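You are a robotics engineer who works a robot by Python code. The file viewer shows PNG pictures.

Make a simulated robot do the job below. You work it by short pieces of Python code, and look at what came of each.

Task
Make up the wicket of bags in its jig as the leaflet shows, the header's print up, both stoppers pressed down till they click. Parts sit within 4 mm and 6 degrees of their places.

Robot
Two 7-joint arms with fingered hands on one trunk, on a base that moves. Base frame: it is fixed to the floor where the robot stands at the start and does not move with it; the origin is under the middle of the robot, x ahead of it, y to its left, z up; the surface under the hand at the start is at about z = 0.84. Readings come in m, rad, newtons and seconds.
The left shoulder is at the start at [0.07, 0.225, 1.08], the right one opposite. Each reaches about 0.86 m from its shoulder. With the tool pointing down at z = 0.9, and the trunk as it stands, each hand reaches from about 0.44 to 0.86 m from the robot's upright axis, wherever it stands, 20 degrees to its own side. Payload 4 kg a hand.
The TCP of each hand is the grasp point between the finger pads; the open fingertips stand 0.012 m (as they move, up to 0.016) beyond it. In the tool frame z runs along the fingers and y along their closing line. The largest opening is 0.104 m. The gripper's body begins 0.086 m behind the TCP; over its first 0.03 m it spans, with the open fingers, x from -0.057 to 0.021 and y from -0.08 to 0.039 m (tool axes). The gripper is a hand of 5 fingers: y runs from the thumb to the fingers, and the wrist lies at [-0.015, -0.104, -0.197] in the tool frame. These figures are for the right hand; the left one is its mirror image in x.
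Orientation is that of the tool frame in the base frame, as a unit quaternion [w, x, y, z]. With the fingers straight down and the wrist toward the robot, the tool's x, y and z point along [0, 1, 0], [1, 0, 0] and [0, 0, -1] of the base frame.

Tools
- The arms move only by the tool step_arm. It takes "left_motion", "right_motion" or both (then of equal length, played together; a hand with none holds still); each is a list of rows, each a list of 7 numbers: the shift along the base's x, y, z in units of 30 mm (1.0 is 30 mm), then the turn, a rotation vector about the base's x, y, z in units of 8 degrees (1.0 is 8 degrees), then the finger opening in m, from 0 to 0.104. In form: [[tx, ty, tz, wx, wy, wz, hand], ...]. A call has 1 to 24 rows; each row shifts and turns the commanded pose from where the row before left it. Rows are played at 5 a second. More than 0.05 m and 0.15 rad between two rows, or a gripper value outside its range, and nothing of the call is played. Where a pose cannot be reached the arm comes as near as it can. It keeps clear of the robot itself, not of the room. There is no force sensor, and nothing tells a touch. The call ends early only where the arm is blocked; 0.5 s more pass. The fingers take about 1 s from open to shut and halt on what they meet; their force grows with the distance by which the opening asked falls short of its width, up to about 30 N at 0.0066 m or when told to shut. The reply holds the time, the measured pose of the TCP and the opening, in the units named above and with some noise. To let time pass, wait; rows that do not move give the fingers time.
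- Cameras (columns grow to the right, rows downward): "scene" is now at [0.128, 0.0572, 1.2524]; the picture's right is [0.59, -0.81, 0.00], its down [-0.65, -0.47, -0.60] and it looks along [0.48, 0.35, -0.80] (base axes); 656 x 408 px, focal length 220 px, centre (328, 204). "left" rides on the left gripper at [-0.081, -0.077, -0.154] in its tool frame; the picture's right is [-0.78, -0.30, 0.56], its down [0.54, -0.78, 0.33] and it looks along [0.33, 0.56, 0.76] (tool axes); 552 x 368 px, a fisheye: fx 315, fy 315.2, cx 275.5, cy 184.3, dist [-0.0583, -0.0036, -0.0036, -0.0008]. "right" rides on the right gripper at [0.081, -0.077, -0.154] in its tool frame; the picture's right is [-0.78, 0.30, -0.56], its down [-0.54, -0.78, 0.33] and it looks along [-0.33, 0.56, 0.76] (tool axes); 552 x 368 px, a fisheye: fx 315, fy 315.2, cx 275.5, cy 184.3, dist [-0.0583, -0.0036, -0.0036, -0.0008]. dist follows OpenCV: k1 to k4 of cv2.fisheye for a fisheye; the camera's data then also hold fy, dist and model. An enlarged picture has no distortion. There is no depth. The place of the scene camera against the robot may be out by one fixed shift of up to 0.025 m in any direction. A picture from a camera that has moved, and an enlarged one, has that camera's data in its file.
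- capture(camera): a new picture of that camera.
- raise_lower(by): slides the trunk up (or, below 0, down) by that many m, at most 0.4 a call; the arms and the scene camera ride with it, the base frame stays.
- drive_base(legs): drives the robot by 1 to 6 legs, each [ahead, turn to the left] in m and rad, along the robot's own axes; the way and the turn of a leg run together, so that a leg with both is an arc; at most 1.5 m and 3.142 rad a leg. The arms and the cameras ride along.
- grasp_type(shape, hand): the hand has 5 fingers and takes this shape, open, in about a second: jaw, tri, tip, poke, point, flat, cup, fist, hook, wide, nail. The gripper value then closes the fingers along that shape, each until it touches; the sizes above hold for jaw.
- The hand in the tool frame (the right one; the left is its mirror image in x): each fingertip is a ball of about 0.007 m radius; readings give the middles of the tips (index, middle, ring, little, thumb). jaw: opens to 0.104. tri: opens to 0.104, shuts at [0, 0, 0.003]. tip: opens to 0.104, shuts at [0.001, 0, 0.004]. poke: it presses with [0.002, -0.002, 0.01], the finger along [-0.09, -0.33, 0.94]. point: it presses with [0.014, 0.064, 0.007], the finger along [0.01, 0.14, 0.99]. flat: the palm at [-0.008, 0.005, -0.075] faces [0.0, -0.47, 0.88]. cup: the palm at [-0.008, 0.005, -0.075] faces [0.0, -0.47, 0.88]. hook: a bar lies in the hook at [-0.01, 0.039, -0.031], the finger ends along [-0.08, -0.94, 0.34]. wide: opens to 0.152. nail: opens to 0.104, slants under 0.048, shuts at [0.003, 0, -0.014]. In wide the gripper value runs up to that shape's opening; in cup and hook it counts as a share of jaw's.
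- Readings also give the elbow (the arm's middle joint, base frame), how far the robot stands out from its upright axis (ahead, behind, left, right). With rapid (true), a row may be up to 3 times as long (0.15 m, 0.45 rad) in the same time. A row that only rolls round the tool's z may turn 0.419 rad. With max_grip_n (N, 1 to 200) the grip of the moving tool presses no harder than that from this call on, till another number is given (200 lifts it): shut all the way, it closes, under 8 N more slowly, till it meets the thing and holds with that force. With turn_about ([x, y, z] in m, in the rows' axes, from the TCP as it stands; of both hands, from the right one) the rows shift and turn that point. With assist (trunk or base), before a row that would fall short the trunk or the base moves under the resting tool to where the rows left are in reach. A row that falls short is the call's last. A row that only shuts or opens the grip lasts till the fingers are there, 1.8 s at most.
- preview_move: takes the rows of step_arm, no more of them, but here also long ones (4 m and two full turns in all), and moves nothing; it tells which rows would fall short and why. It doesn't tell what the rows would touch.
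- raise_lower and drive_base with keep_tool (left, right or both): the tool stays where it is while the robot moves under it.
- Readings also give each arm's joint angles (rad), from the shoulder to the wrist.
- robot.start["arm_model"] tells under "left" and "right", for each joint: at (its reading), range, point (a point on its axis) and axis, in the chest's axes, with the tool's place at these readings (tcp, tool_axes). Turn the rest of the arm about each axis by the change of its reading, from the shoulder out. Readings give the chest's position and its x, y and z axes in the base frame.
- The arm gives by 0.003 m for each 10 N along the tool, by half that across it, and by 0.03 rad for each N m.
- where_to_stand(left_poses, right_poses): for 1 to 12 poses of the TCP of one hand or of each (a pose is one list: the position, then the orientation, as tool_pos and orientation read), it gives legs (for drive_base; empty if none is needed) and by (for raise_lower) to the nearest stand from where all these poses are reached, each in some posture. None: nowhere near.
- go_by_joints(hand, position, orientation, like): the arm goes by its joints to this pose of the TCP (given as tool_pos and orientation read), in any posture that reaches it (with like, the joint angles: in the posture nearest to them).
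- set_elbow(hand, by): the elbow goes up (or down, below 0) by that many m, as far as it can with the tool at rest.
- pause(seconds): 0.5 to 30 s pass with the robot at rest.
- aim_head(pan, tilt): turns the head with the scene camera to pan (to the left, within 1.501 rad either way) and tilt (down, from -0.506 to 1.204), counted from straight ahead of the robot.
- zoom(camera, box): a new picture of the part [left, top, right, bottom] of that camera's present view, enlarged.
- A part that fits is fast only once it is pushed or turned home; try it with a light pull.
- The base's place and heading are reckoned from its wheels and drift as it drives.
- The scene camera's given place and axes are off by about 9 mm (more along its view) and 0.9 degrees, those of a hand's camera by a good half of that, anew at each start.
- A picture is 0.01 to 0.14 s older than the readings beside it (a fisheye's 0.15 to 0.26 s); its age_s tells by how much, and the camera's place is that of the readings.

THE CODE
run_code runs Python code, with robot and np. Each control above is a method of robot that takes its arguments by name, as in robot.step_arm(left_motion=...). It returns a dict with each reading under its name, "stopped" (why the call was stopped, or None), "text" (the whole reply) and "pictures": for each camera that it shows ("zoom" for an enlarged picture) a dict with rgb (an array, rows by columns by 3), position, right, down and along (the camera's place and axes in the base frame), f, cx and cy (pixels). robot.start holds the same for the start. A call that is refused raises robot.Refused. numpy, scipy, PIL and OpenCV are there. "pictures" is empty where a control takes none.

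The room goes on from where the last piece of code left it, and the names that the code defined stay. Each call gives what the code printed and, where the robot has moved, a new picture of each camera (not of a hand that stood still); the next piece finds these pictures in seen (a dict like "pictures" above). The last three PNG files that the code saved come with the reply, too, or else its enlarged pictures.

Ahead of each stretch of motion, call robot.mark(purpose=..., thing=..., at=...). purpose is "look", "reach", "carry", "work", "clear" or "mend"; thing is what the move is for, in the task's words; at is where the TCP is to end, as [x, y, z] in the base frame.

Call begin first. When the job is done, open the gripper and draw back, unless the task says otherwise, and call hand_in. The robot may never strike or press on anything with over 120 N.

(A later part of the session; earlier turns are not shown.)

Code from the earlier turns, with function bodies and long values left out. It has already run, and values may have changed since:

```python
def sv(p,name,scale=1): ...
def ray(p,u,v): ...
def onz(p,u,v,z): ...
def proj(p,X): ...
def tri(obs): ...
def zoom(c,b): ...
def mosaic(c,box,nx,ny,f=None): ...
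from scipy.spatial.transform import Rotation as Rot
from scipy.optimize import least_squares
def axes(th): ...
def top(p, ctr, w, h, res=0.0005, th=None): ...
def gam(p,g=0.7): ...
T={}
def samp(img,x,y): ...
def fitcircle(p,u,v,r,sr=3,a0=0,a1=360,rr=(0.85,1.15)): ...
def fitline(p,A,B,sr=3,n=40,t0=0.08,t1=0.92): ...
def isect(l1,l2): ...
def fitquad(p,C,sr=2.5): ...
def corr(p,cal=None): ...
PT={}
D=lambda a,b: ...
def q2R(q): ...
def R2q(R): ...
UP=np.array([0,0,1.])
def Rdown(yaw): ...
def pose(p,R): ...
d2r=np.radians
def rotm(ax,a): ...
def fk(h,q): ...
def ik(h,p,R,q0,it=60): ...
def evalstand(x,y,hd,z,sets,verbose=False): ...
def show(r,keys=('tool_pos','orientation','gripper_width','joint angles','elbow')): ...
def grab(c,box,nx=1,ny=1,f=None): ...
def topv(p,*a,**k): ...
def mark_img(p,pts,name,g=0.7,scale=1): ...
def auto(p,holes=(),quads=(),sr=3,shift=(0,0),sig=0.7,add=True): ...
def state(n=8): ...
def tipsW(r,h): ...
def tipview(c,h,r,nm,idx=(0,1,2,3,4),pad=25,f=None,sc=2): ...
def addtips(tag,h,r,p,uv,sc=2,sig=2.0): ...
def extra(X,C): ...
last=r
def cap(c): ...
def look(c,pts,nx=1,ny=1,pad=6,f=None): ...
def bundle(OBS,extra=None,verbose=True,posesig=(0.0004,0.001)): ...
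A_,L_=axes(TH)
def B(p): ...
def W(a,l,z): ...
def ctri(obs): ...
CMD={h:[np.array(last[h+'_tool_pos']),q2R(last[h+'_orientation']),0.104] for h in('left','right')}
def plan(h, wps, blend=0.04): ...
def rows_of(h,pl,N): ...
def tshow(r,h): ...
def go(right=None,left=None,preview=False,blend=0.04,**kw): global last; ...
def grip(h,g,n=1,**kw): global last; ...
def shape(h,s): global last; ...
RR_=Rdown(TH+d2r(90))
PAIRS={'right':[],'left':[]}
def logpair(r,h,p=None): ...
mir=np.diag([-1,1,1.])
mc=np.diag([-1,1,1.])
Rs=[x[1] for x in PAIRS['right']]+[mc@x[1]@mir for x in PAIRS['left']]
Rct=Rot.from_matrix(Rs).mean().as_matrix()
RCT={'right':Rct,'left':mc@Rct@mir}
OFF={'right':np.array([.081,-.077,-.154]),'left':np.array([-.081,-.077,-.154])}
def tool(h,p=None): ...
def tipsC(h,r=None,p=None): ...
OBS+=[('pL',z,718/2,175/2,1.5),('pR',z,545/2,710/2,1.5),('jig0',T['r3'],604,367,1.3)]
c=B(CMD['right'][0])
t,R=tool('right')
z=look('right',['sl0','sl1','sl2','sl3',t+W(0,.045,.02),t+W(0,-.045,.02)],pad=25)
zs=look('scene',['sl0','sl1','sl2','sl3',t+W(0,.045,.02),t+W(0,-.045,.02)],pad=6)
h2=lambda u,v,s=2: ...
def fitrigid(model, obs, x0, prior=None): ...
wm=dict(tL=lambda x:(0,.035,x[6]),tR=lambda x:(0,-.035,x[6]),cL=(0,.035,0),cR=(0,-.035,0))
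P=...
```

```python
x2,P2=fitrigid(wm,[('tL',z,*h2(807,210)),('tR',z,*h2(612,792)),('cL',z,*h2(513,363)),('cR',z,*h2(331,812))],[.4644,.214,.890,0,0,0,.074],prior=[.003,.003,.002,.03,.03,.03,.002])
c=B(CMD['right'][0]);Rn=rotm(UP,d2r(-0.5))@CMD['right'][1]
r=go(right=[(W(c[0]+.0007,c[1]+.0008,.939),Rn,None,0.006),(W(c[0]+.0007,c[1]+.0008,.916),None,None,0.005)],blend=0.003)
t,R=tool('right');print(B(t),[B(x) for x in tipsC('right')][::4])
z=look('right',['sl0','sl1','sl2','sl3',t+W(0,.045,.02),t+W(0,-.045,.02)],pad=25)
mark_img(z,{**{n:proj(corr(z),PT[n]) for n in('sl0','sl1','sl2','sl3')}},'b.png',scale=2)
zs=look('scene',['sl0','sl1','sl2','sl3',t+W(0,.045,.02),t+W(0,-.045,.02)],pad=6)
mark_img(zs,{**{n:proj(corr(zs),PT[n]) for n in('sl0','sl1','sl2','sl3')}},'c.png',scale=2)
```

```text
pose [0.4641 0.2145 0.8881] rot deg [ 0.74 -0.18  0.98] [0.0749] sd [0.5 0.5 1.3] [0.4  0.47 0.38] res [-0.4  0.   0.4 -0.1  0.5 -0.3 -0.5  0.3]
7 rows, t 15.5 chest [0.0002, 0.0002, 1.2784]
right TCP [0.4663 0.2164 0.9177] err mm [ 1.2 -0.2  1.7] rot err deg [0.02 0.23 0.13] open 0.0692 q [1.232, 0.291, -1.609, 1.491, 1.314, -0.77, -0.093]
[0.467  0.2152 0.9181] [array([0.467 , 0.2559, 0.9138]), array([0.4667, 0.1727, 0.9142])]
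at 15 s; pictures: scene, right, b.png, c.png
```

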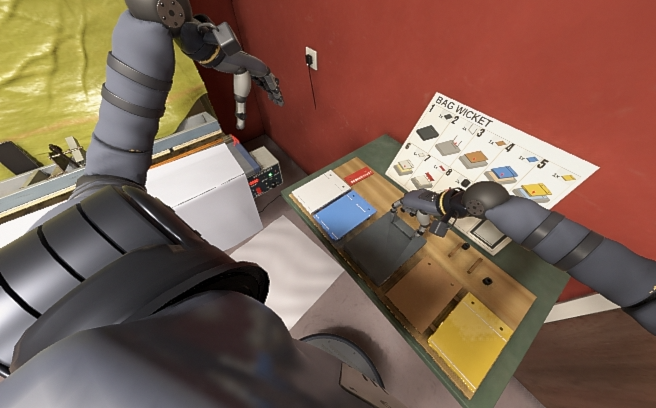

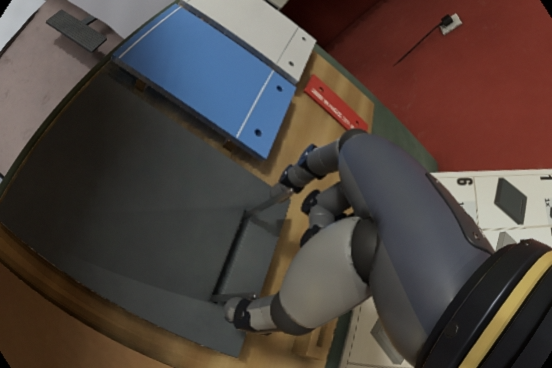

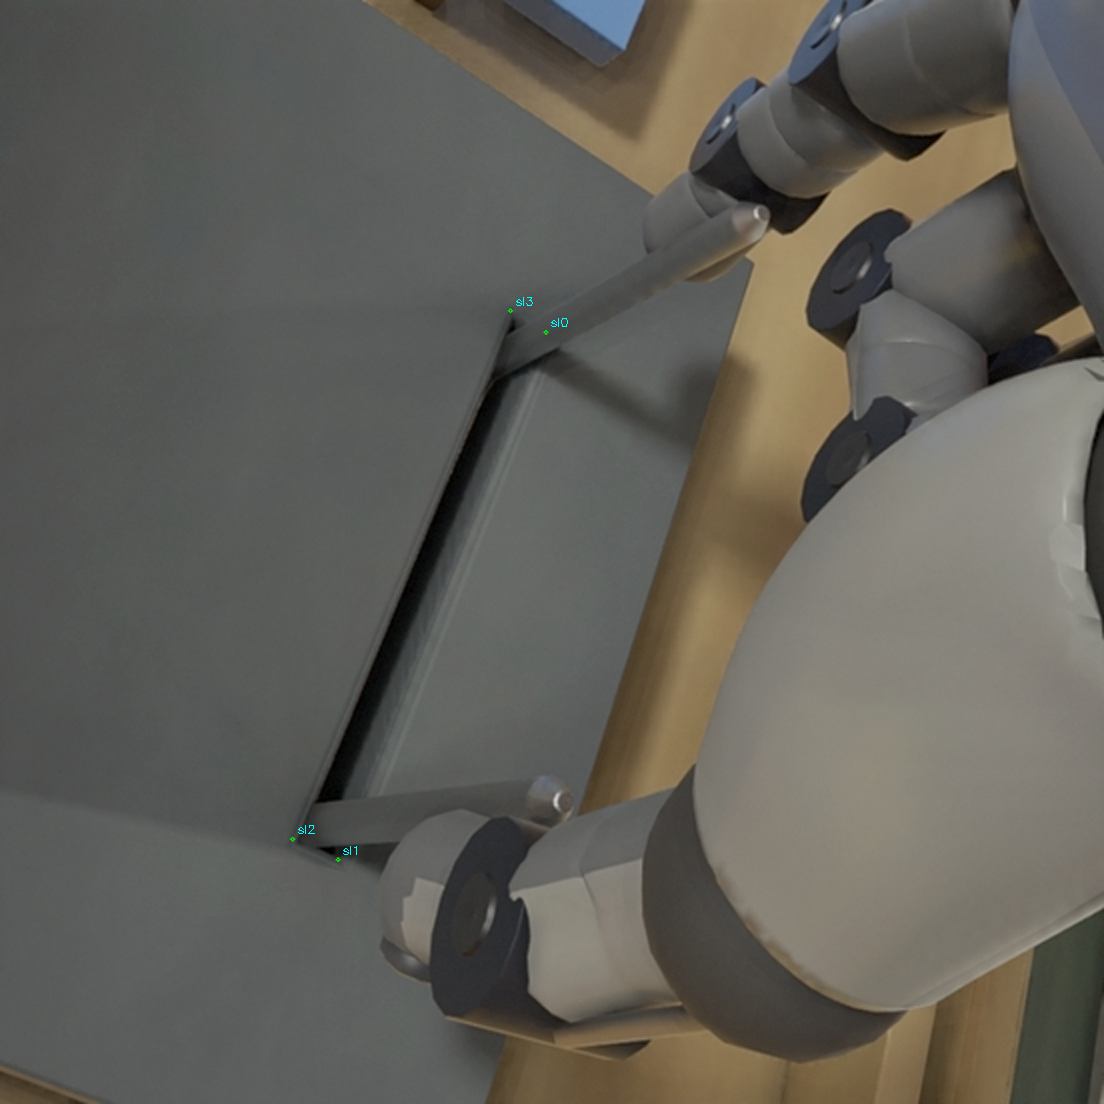

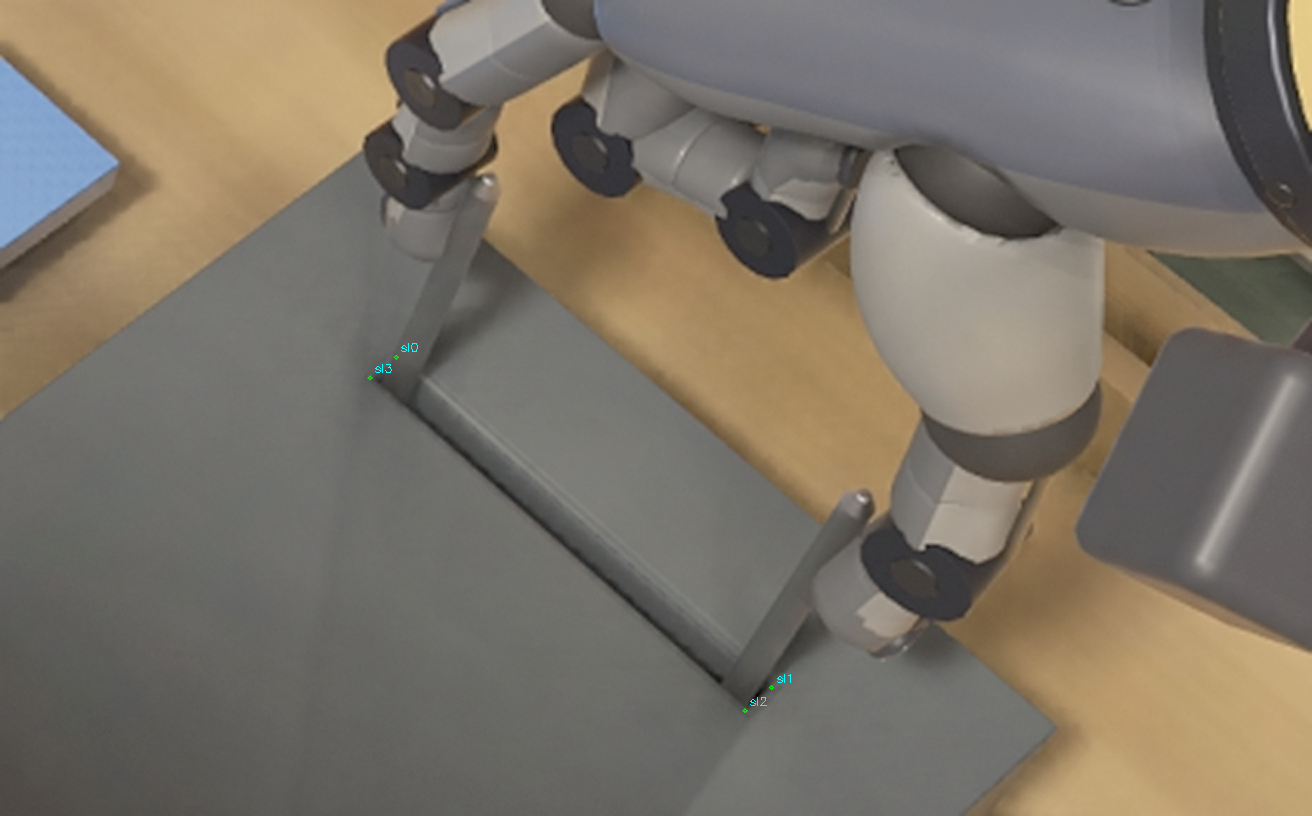

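```python
def pinz(z,uvL,uvR):
    c=corr(z);out=[]
    for uv,l in((uvL,.2492),(uvR,.1792)):
        o,d=ray(c,*uv);o=B(o);d=B(d);s=((.4644-o[0])*d[0]+(l-o[1])*d[1])/(d[0]**2+d[1]**2);out.append(o+s*d)
    return out
print(pinz(z,h2(760,214),h2(562,801)),pinz(zs,h2(486,179),h2(863,496)))
robot.mark(purpose='work',thing='wicket',at=(CMD['right'][0]-0.003*UP).tolist())
r=go(right=[(CMD['right'][0]-0.003*UP-0.0007*A_,None,None,0.003)])
t,R=tool('right');print(B(t),[B(x) for x in tipsC('right')][::4])
zs=look('scene',['sl0','sl1','sl2','sl3',W(.4644,.2492,.94),W(.4644,.1792,.94)],pad=10)
mark_img(zs,{f'{i}':proj(corr(zs),W(.4644,l,.9335)) for i,l in enumerate((.2492,.1792))},'c.png',scale=2)
```

```text
[array([0.4647, 0.249 , 0.9338]), array([0.4646, 0.1788, 0.9326])] [array([0.4642, 0.2497, 0.9333]), array([0.4644, 0.1794, 0.9333])]
2 rows, t 16.2 chest [-0.0006, 0.0005, 1.2774]
right TCP [0.4651 0.217  0.9165] err mm [0.7 0.4 3.5] rot err deg [0.13 0.1  0.13] open 0.0687 q [1.229, 0.291, -1.609, 1.487, 1.312, -0.766, -0.096]
[0.4664 0.2163 0.9158] [array([0.4663, 0.257 , 0.9116]), array([0.4662, 0.1738, 0.9118])]
at 16 s; pictures: scene, c.png
```

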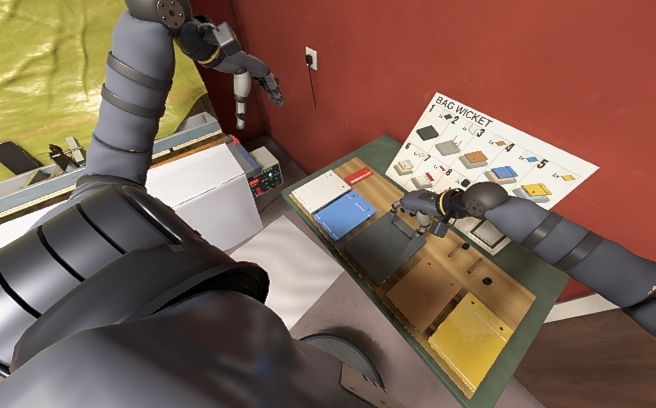

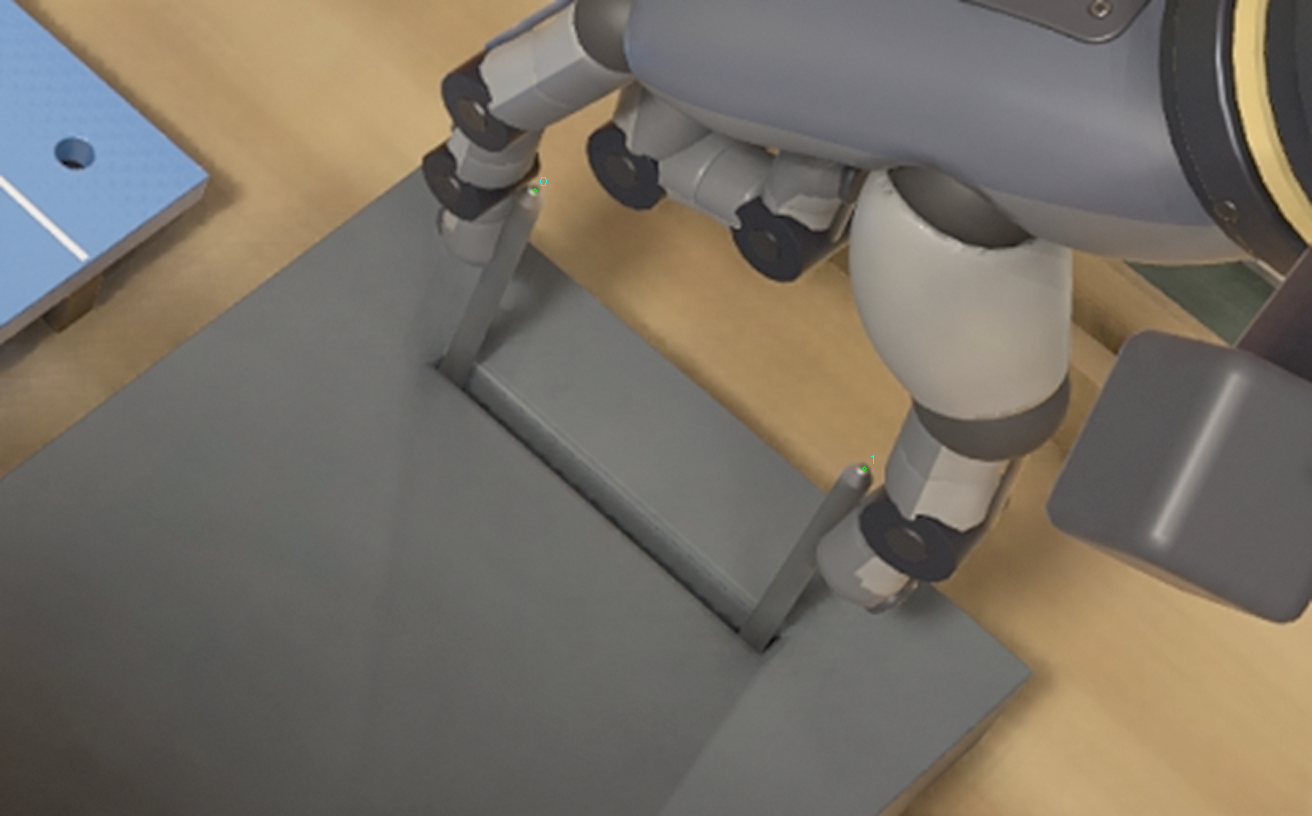

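```python
robot.mark(purpose='clear',thing='wicket',at=W(.4644,.2158,.965).tolist())
r=grip('right',0.094)
robot.mark(purpose='reach',thing='backing card',at=W(.374,.066,.865).tolist())
c=B(CMD['right'][0])
r=go(right=[(W(c[0],c[1],.975),None,0.094,0.025),(W(.374,.0665,.935),RR_,0.104)],blend=0.025)
r=shape('right','wide')
t,R=tool('right');print(B(t),[B(x) for x in tipsC('right')])
zs=look('scene',['sl0','sl1','sl2','sl3',W(.4644,.2492,.94),W(.4644,.1792,.94)],pad=10)
mark_img(zs,{f'{i}':proj(corr(zs),W(.4644,l,.9335)) for i,l in enumerate((.2492,.1792))},'c.png',scale=2)
```

```text
stopped None
right TCP [0.4656 0.2156 0.914 ] err mm [ 1.2 -1.   1. ] rot err deg [0.02 0.23 0.13] open 0.0947 q [1.223, 0.293, -1.611, 1.487, 1.311, -0.763, -0.098]
  tips [[0.0005, 0.0539, 0.0043], [-0.0085, -0.0034, -0.0477], [-0.0254, -0.0071, -0.0564], [-0.0368, -0.0084, -0.0633], [0.0003, -0.0546, 0.0032]]
9 rows, t 19.9 chest [-0.0006, -0.0, 1.2779]
right TCP [0.3749 0.066  0.9356] err mm [ 0.9 -0.5  0.6] rot err deg [ 0.11 -0.01  0.09] open 0.1013 q [1.194, 0.771, -1.663, 2.15, 1.04, -0.785, 0.169]
right TCP [0.3752 0.0663 0.9355] err mm [ 1.2 -0.2  0.5] rot err deg [0.01 0.11 0.09] open 0.1502 q [1.194, 0.77, -1.665, 2.147, 1.045, -0.785, 0.168]
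  tips [[0.0058, 0.082, -0.0141], [-0.0112, 0.0779, -0.0099], [-0.0291, 0.0763, -0.0116], [-0.0464, 0.069, -0.0293], [0.0008, -0.083, -0.0139]]
[0.3757 0.0661 0.9366] [array([0.37  , 0.148 , 0.9509]), array([0.3869, 0.1439, 0.9467]), array([0.4049, 0.1423, 0.9484]), array([0.4222, 0.135 , 0.966 ]), array([ 0.3749, -0.017 ,  0.9503])]
at 21 s; pictures: scene, right, c.png
```

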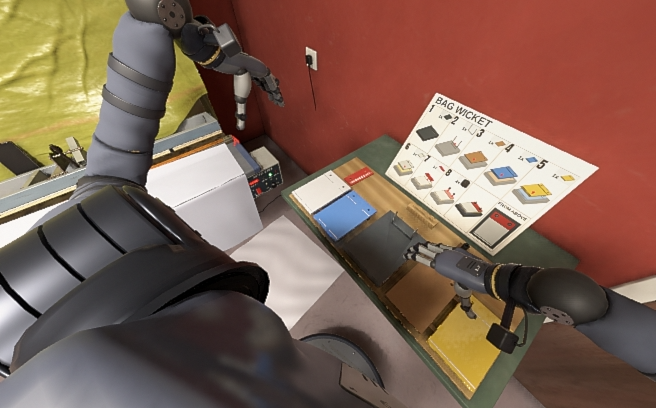

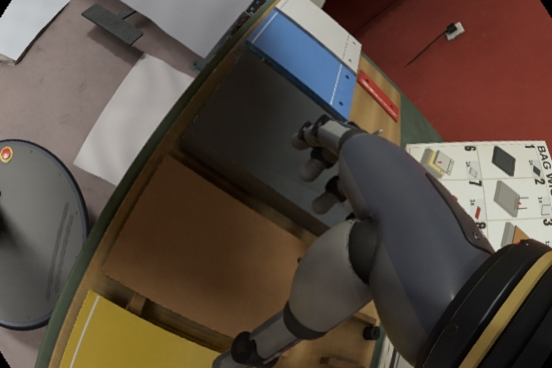

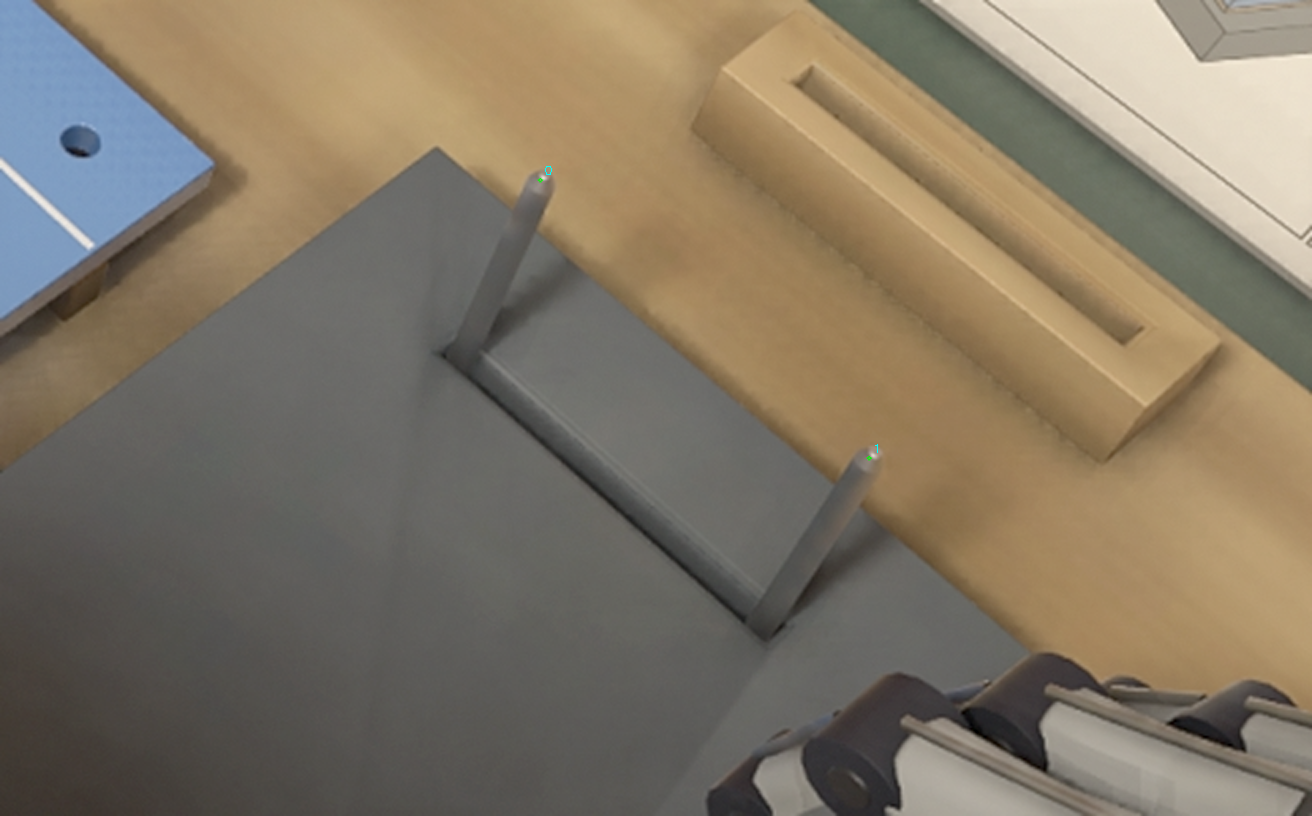

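```python
r=go(right=[(W(.373,.0675,.884),RR_,0.113,0.02)])
t,R=tool('right');print(B(t),[B(x) for x in tipsC('right')]);print(r['right_fingertips'])
tp=tipsC('right')
z=look('right',['c0','c1','c2','c3',tp[4]+W(0,-.02,0)],pad=10)
mark_img(z,{**{n:proj(corr(z),PT[n]) for n in('c0','c1','c2','c3','cR','y0','y3')},**{f't{i}':proj(corr(z),tp[i]) for i in range(5)}},'b.png',scale=2)
zs=look('scene',['c0','c1','c2','c3',t+0.1*UP],pad=6)
mark_img(zs,{**{n:proj(corr(zs),PT[n]) for n in('c0','c1','c2','c3','cR','y0','y3')},**{f't{i}':proj(corr(zs),tp[i]) for i in range(5)}},'c.png',scale=2)
```

```text
4 rows, t 22.1 chest [-0.0005, -0.0, 1.2779]
right TCP [0.3733 0.0667 0.8849] err mm [ 0.3 -0.8  0.9] rot err deg [0.   0.   0.09] open 0.114 q [1.087, 0.744, -1.698, 2.059, 0.942, -0.71, 0.145]
[0.3749 0.0646 0.8836] [array([0.3691, 0.1268, 0.8833]), array([0.3861, 0.1277, 0.8824]), array([0.402 , 0.1286, 0.8854]), array([0.4185, 0.1268, 0.9069]), array([ 0.3754, -0.0016,  0.8847])]
[[0.0059, 0.0622, 0.0003], [-0.0111, 0.0631, 0.0012], [-0.027, 0.064, -0.0018], [-0.0435, 0.0623, -0.0233], [-0.0006, -0.0662, -0.0012]]
at 22 s; pictures: scene, right, b.png, c.png
```

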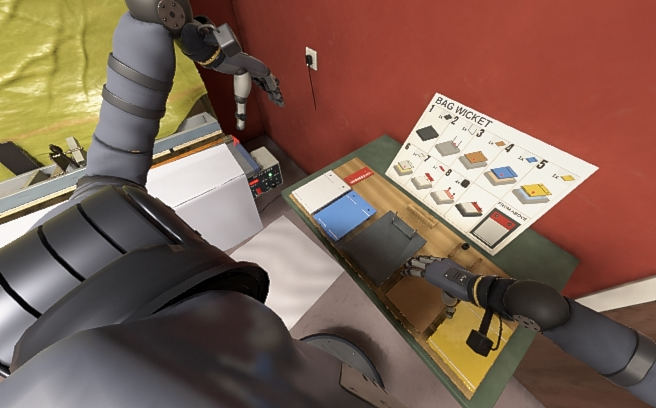

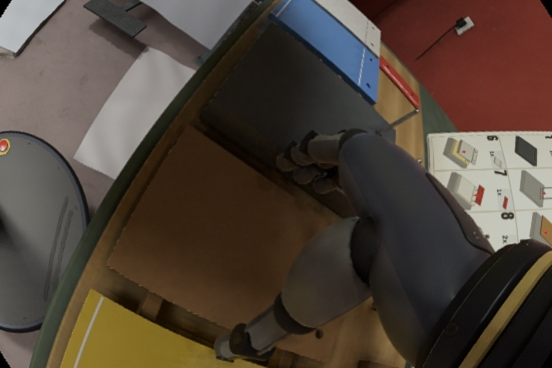

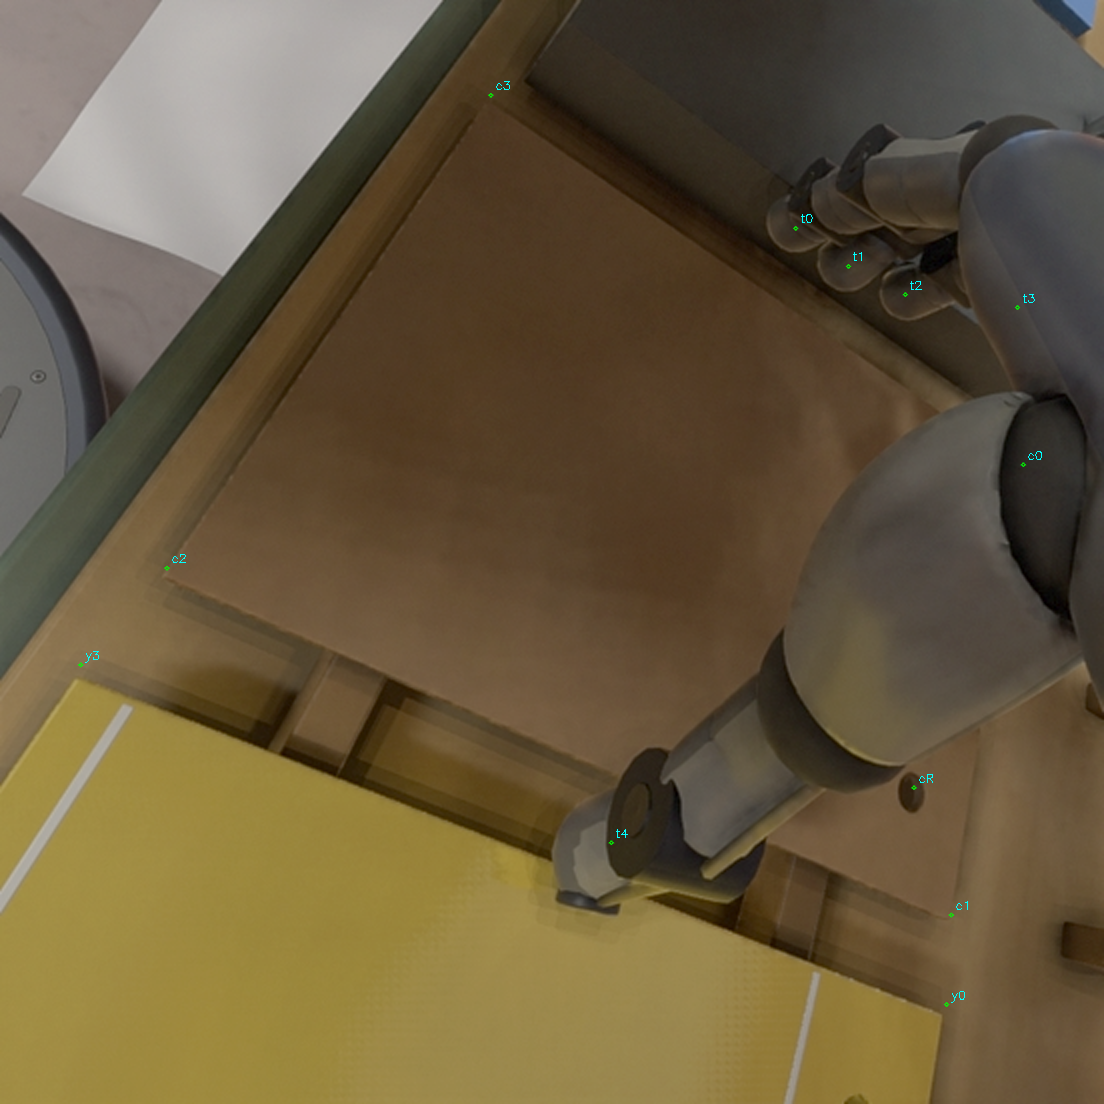

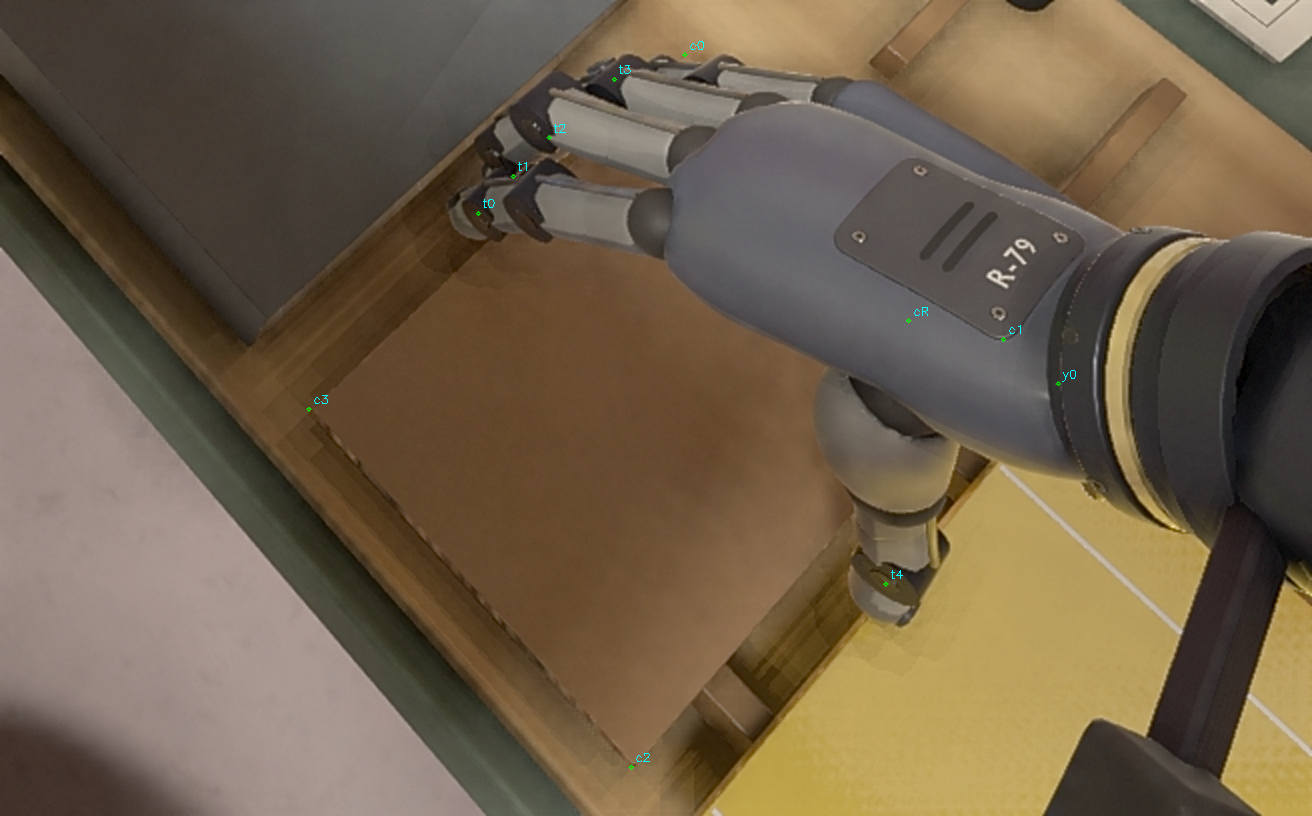

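```python
r=go(right=[(W(.373,.0707,.877),RR_,None,0.008),(W(.373,.0707,.869),None,None,0.005),(W(.373,.0714,.8648),None,None,0.004)],blend=0.003)
r=grip('right',0.09,max_grip_n=12)
t,R=tool('right');tp=tipsC('right');print(B(t),[B(x) for x in tp])
z=look('right',['c0','c1','c2','c3',tp[4]+W(0,-.02,0)],pad=10)
mark_img(z,{**{n:proj(corr(z),PT[n]) for n in('c0','c1','c2','c3','cR','y0','y3')},**{f't{i}':proj(corr(z),tp[i]) for i in range(5)}},'b.png',scale=2)
```

```text
4 rows, t 23.3 chest [-0.0002, -0.0005, 1.2789]
right TCP [0.373  0.0711 0.8661] err mm [-0.  -0.3  1.3] rot err deg [ 0.34 -0.03 -0.03] open 0.1129 q [1.051, 0.719, -1.705, 2.012, 0.909, -0.682, 0.141]
stopped None
right TCP [0.3732 0.0702 0.8652] err mm [ 0.2 -1.2  0.4] rot err deg [ 0.46 -0.04  0.09] open 0.108 q [1.051, 0.719, -1.705, 2.012, 0.913, -0.681, 0.14]
  tips [[0.0062, 0.0599, 0.0022], [-0.0115, 0.0593, 0.0027], [-0.0287, 0.0593, 0.0005], [-0.0422, 0.052, -0.0159], [0.0, -0.0611, -0.0001]]
[0.3745 0.0706 0.8667] [array([0.3683, 0.1305, 0.865 ]), array([0.386 , 0.1299, 0.8644]), array([0.4032, 0.1299, 0.8666]), array([0.4167, 0.1225, 0.8829]), array([0.3745, 0.0095, 0.8664])]
at 24 s; pictures: scene, right, b.png
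```

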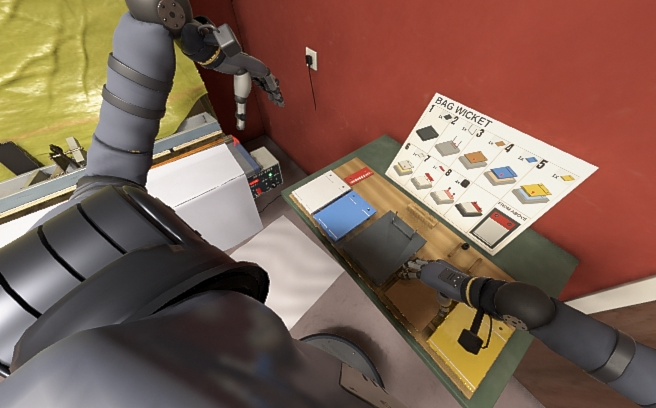

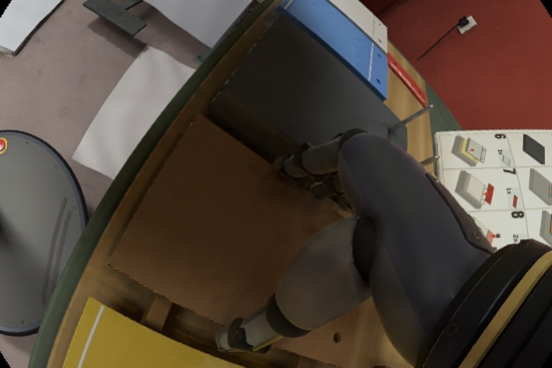

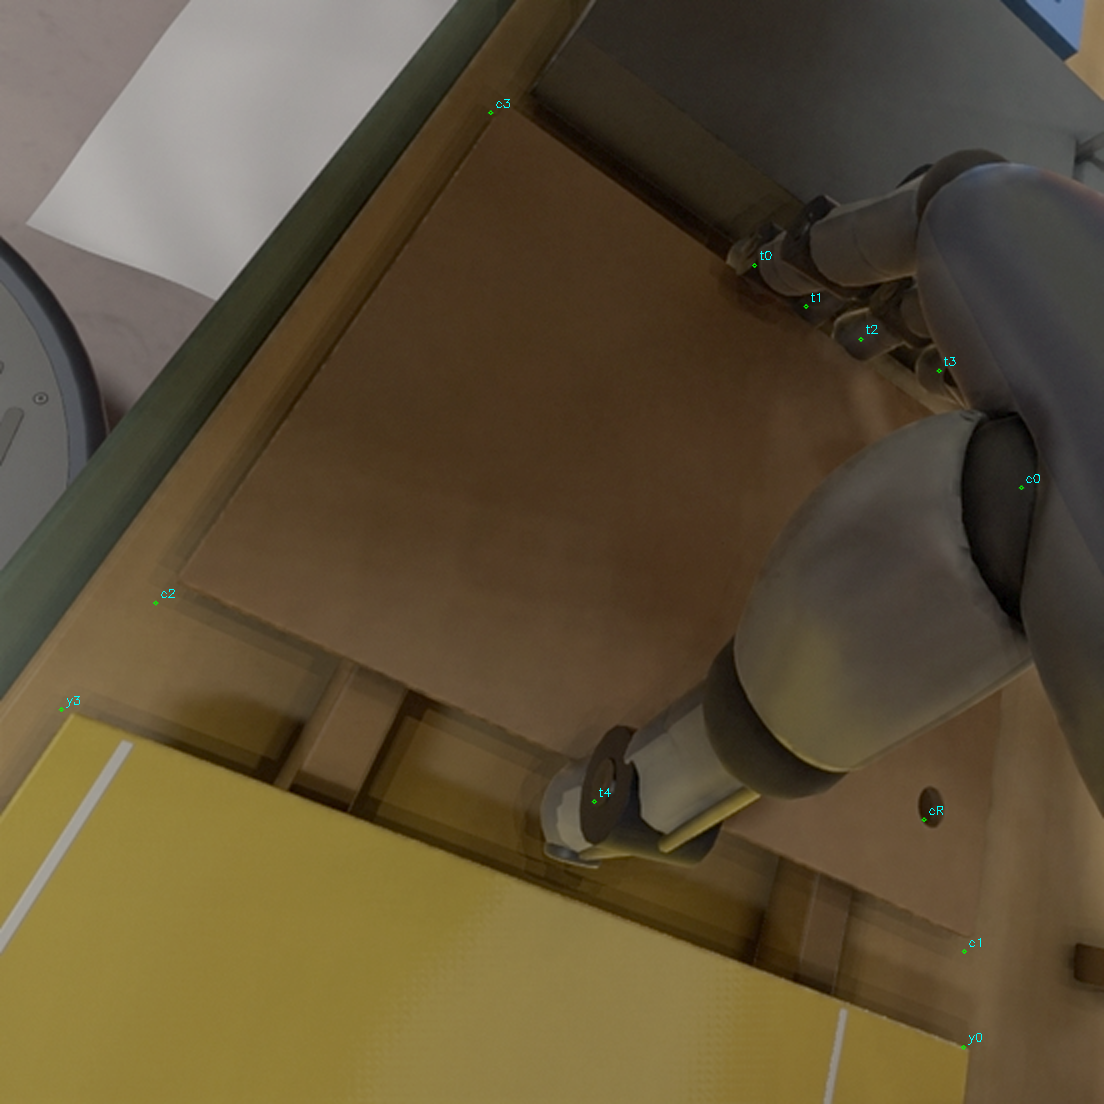

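```python
robot.mark(purpose='carry',thing='backing card',at=W(.387,.2148,.888).tolist())
c=B(CMD['right'][0])
r=go(right=[(W(c[0],c[1],.957),None,None,0.022),(W(.387,.2148,.957),None,None,0.035),(W(.387,.2148,.945),None,None,0.01)],blend=0.03)
print(r['right_fingertips'])
PL,PR=W(.4644,.2492,.9335),W(.4644,.1792,.9335);PT['qL']=PL;PT['qR']=PR
def sheetview(h,zt,nm='b.png',f=800):
    t,R=tool(h);cc=B(t)
    C=[W(cc[0]+da,cc[1]+dl,zt) for da,dl in((.10,.06),(.10,-.06),(-.085,-.06),(-.085,.06))]
    m=look(h,C+['jig1','jig0','jig2','jig3'],2,2,f=f,pad=5)
    tv=topv(m,W(cc[0]+.01,cc[1],zt),0.24,0.26,res=0.00025)
    return m,tv
m,tv=sheetview('right',.947)
mark_img(tv,{n:proj(corr(tv),PT[n]) for n in('jig0','jig1','jig2','jig3','qL','qR','b1','b2','bR','bL')},'b.png',g=0.55)
zs=look('scene',['jig0','jig1','jig2','jig3',W(.48,.27,.95),W(.48,.16,.95),W(.31,.27,.95),W(.31,.16,.95)],pad=6)
mark_img(zs,{n:proj(corr(zs),PT[n]) for n in('jig0','jig1','jig2','jig3','qL','qR')},'c.png',scale=2)
```

```text
11 rows, t 26.9 chest [-0.0006, -0.0003, 1.2764]
right TCP [0.3859 0.2135 0.9454] err mm [-1.1 -1.3  0.4] rot err deg [ 0.01  0.11 -0.03] open 0.0988 q [1.241, 0.312, -1.613, 1.784, 1.084, -0.866, 0.248]
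[[0.0062, 0.0599, 0.0022], [-0.0115, 0.0593, 0.0027], [-0.0278, 0.0602, -0.0004], [-0.0424, 0.0526, -0.0174], [-0.0002, -0.0599, 0.0012]]
at 27 s; pictures: scene, right, b.png, c.png
```

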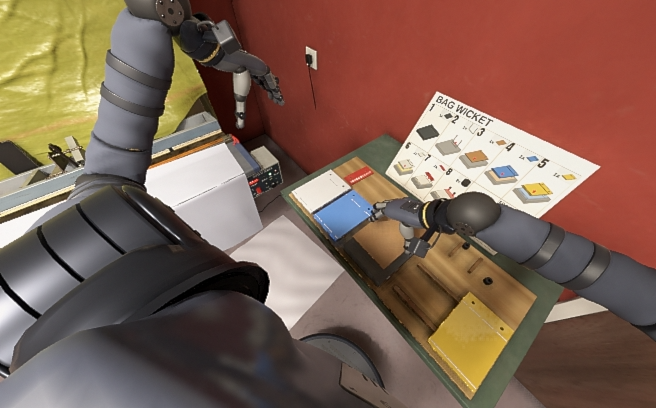

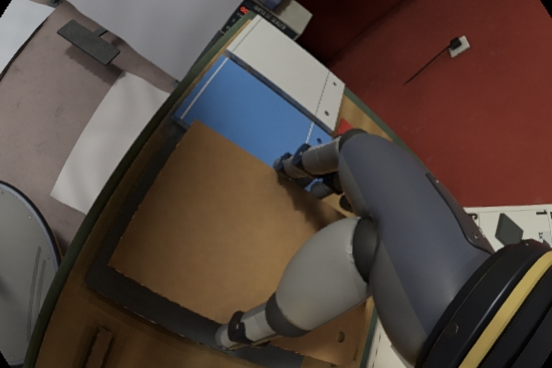

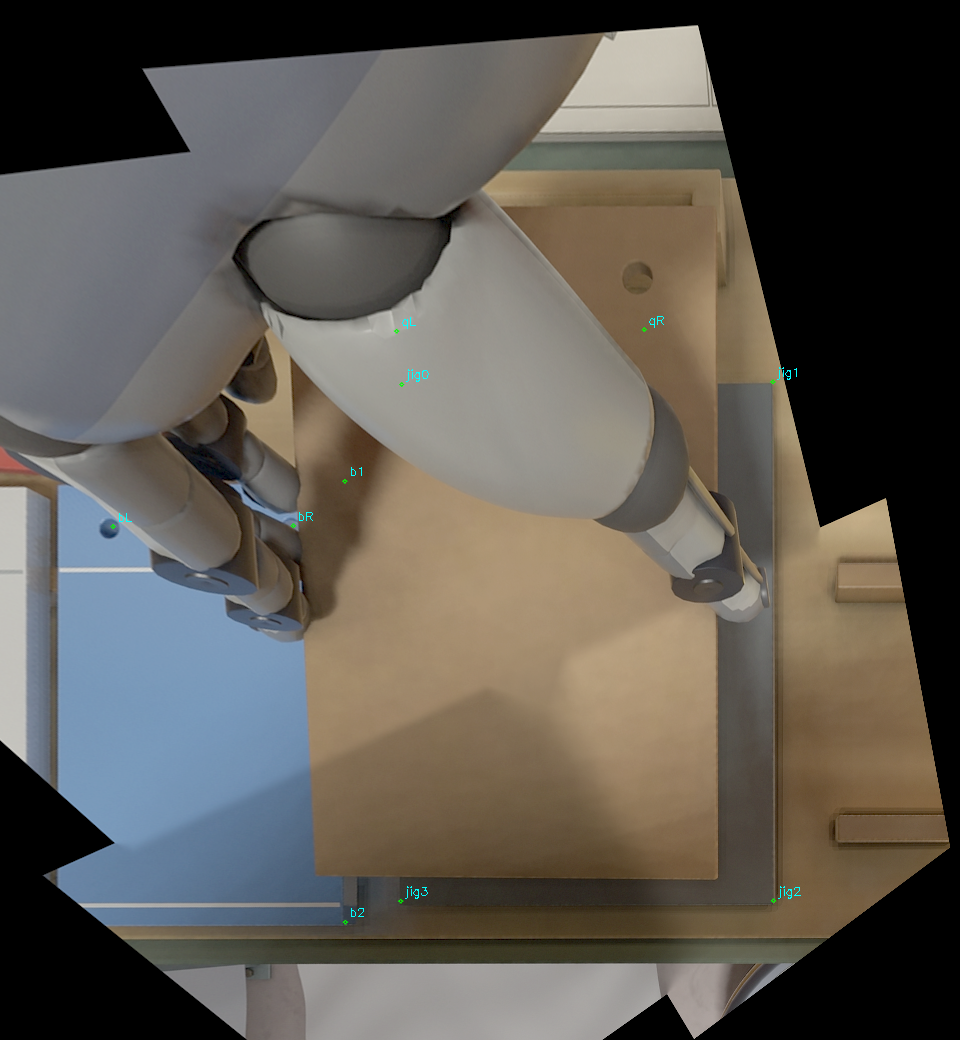

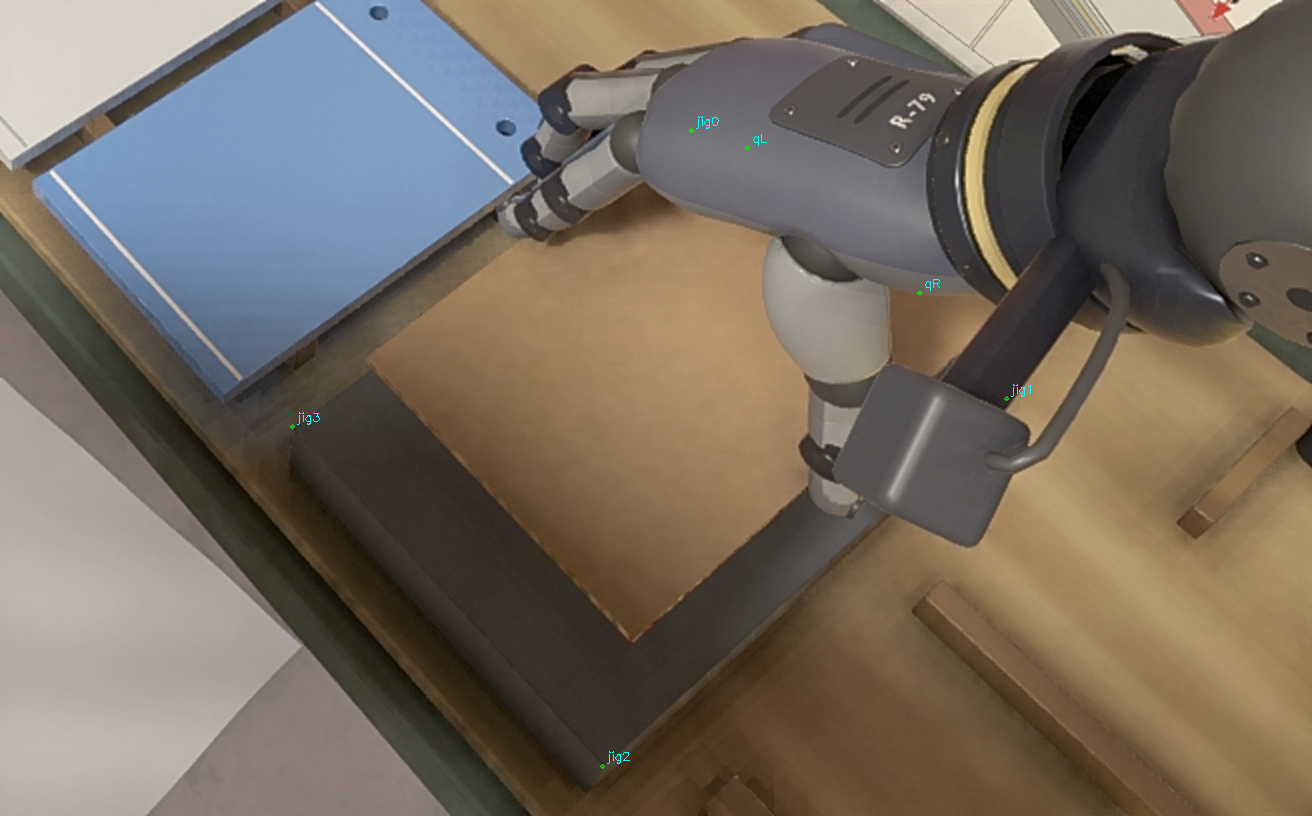

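```python
Mb=np.array([A_,L_,UP]).T
def solve(model,pobs,lobs,x0,prior,ps=(0.001,0.0025),verbose=True):
    # model points in the part's frame (a,l,z); names not in the model are fixed points of PT
    pics=[]
    key=lambda p:(p['cam'],)+tuple(np.round(p['position'],4))
    for o in pobs+lobs:
        if key(o[1]) not in pics: pics.append(key(o[1]))
    nx=len(x0);x0=np.array(x0,float)
    def pts(x):
        R=Rot.from_rotvec(x[3:6]).as_matrix();return {n:Mb@(x[:3]+R@np.array(m(x) if callable(m) else m)) for n,m in model.items()}
    rays=[ray(corr(o[1]),o[2],o[3]) for o in pobs+lobs];pid=[pics.index(key(o[1])) for o in pobs+lobs]
    def res(x):
        P={**PT,**pts(x)};V=x[nx:].reshape(-1,6);Rv=Rot.from_rotvec(V[:,3:]).as_matrix();out=[]
        for k,(o,(c,d)) in enumerate(zip(pobs+lobs,rays)):
            c=c+V[pid[k],:3];d=Rv[pid[k]]@d;sg=o[4] if len(o)>4 else 0.0003
            if k<len(pobs):
                e1=np.cross(d,A_);e1/=np.linalg.norm(e1);e2=np.cross(e1,d);w=P[o[0]]-c;out+=[w@e1/sg,w@e2/sg]
            else:
                a,b=P[o[0][0]],P[o[0][1]];n=np.cross(d,b-a);out.append((a-c)@n/np.linalg.norm(n)/sg)
        return np.r_[out,(x[:nx]-x0)/np.array(prior),(V/np.array([ps[0]]*3+[ps[1]]*3)).ravel()]
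    s=least_squares(res,np.r_[x0,np.zeros(6*len(pics))],x_scale=0.001,loss='soft_l1',f_scale=2.5);cov=np.linalg.inv(s.jac.T@s.jac);sd=np.sqrt(np.diag(cov))
    P={n:B(v) for n,v in pts(s.x).items()}
    if verbose:
        print('pose',s.x[:3],'rot(a,l,z) deg',np.degrees(s.x[3:6]).round(2),s.x[6:nx],'sd',(sd[:3]*1000).round(1),np.degrees(sd[3:6]).round(2))
        i=0;rs=[]
        for o in pobs: rs.append(f"{o[0]}/{o[1]['cam'][0]}:{s.fun[i]:.1f},{s.fun[i+1]:.1f}");i+=2
        for o in lobs: rs.append(f"{o[0][0]}-{o[0][1]}/{o[1]['cam'][0]}:{s.fun[i]:.1f}");i+=1
        print(' res(sig)',' '.join(rs))
        for k,v in zip(pics,s.x[nx:].reshape(-1,6)): print(' cam',k[0],(B(v[:3])*1000).round(1),np.degrees(B(v[3:])).round(2))
    return s.x[:nx],P,{k[0]:v for k,v in zip(pics,s.x[nx:].reshape(-1,6))}
def edge(p,names,a,b,sr=3,sg=0.0003):
    l=fitline(p,a,b,sr,t0=0,t1=1);return [(names,p,*l[0],sg),(names,p,*l[1],sg)]
# sheet frame: origin between the holes, on the top face
SH=dict(SL=(0,.035,0),SR=(0,-.035,0),S0=(.017,.055,0),S1=(.017,-.055,0),S2=(-.153,-.055,0),S3=(-.153,.055,0))
hc=fitcircle(tv,637.5,277,15,2);print(hc)
po=[('SR',tv,*hc[:2]),('jig1',tv,774,383),('jig2',tv,775,906),('bL',tv,*fitcircle(tv,109,527,10,2)[:2]),('b2',tv,342,925),
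    ('S3',zs,*h2(369,357),.0005),('S2',zs,*h2(632,640),.0005),('bL',zs,*h2(378,12)),('bR',zs,*h2(506,128)),('b3',zs,*h2(33,180),.0005),('jig3',zs,*h2(292,428),.0007)]
lo=edge(tv,('S0','S1'),(520,206),(710,207))+edge(tv,('S1','S2'),(717,220),(718,460))+edge(tv,('S1','S2'),(718,640),(718,870))+edge(tv,('S2','S3'),(330,875),(700,879))+edge(tv,('S3','S0'),(305,660),(315,865))+edge(tv,('S3','S0'),(292,380),(296,460))
lo+=edge(tv,('b0','b3'),(58,500),(58,820))
x,P,V=solve(SH,po,lo,[.4644,.2142,.947,0,0,0],[.01]*3+[.1]*3);print(P)
zl=look('left',[W(.50,.30,.95),W(.50,.14,.95),W(.31,.30,.95),W(.31,.14,.95),'jig0','jig3','bR'],pad=4)
mark_img(zl,{**{n:proj(corr(zl),PT[n]) for n in('jig0','jig3','qL','qR','bR')},**{n:proj(corr(zl),Mb@P[n]) for n in P}},'a.png',scale=2)
```

```text
(np.float64(637.0211643319969), np.float64(277.7106181596299), np.float64(15.798525093393284))
pose [0.4641 0.2122 0.9487] rot(a,l,z) deg [ 0.03 -4.53 -0.44] [] sd [0.3 0.3 0.4] [0.31 0.29 0.13]
 res(sig) SR/r:0.4,-0.2 jig1/r:-0.4,0.1 jig2/r:-1.4,1.2 bL/r:0.3,0.5 b2/r:0.7,-1.6 S3/s:-1.3,-1.3 S2/s:-0.0,1.1 bL/s:1.5,0.5 bR/s:-0.3,-0.0 b3/s:-0.4,-0.9 jig3/s:-0.3,0.6 S0-S1/r:-0.2 S0-S1/r:0.0 S1-S2/r:-0.9 S1-S2/r:0.6 S1-S2/r:0.2 S1-S2/r:-0.2 S2-S3/r:-0.3 S2-S3/r:0.4 S3-S0/r:0.0 S3-S0/r:0.3 S3-S0/r:-0.4 S3-S0/r:0.1 b0-b3/r:-0.3 b0-b3/r:0.6
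 cam right [ 1.5  0.3 -1.7] [ 0.02 -0.07  0.04]
 cam scene [0.1 0.6 0. ] [-0.02  0.02 -0.02]
{'SL': array([0.4644, 0.2472, 0.9488]), 'SR': array([0.4638, 0.1772, 0.9487]), 'S0': array([0.4815, 0.2671, 0.9501]), 'S1': array([0.4806, 0.1571, 0.95  ]), 'S2': array([0.3111, 0.1584, 0.9366]), 'S3': array([0.312 , 0.2684, 0.9367])}
at 27 s; pictures: a.png
```

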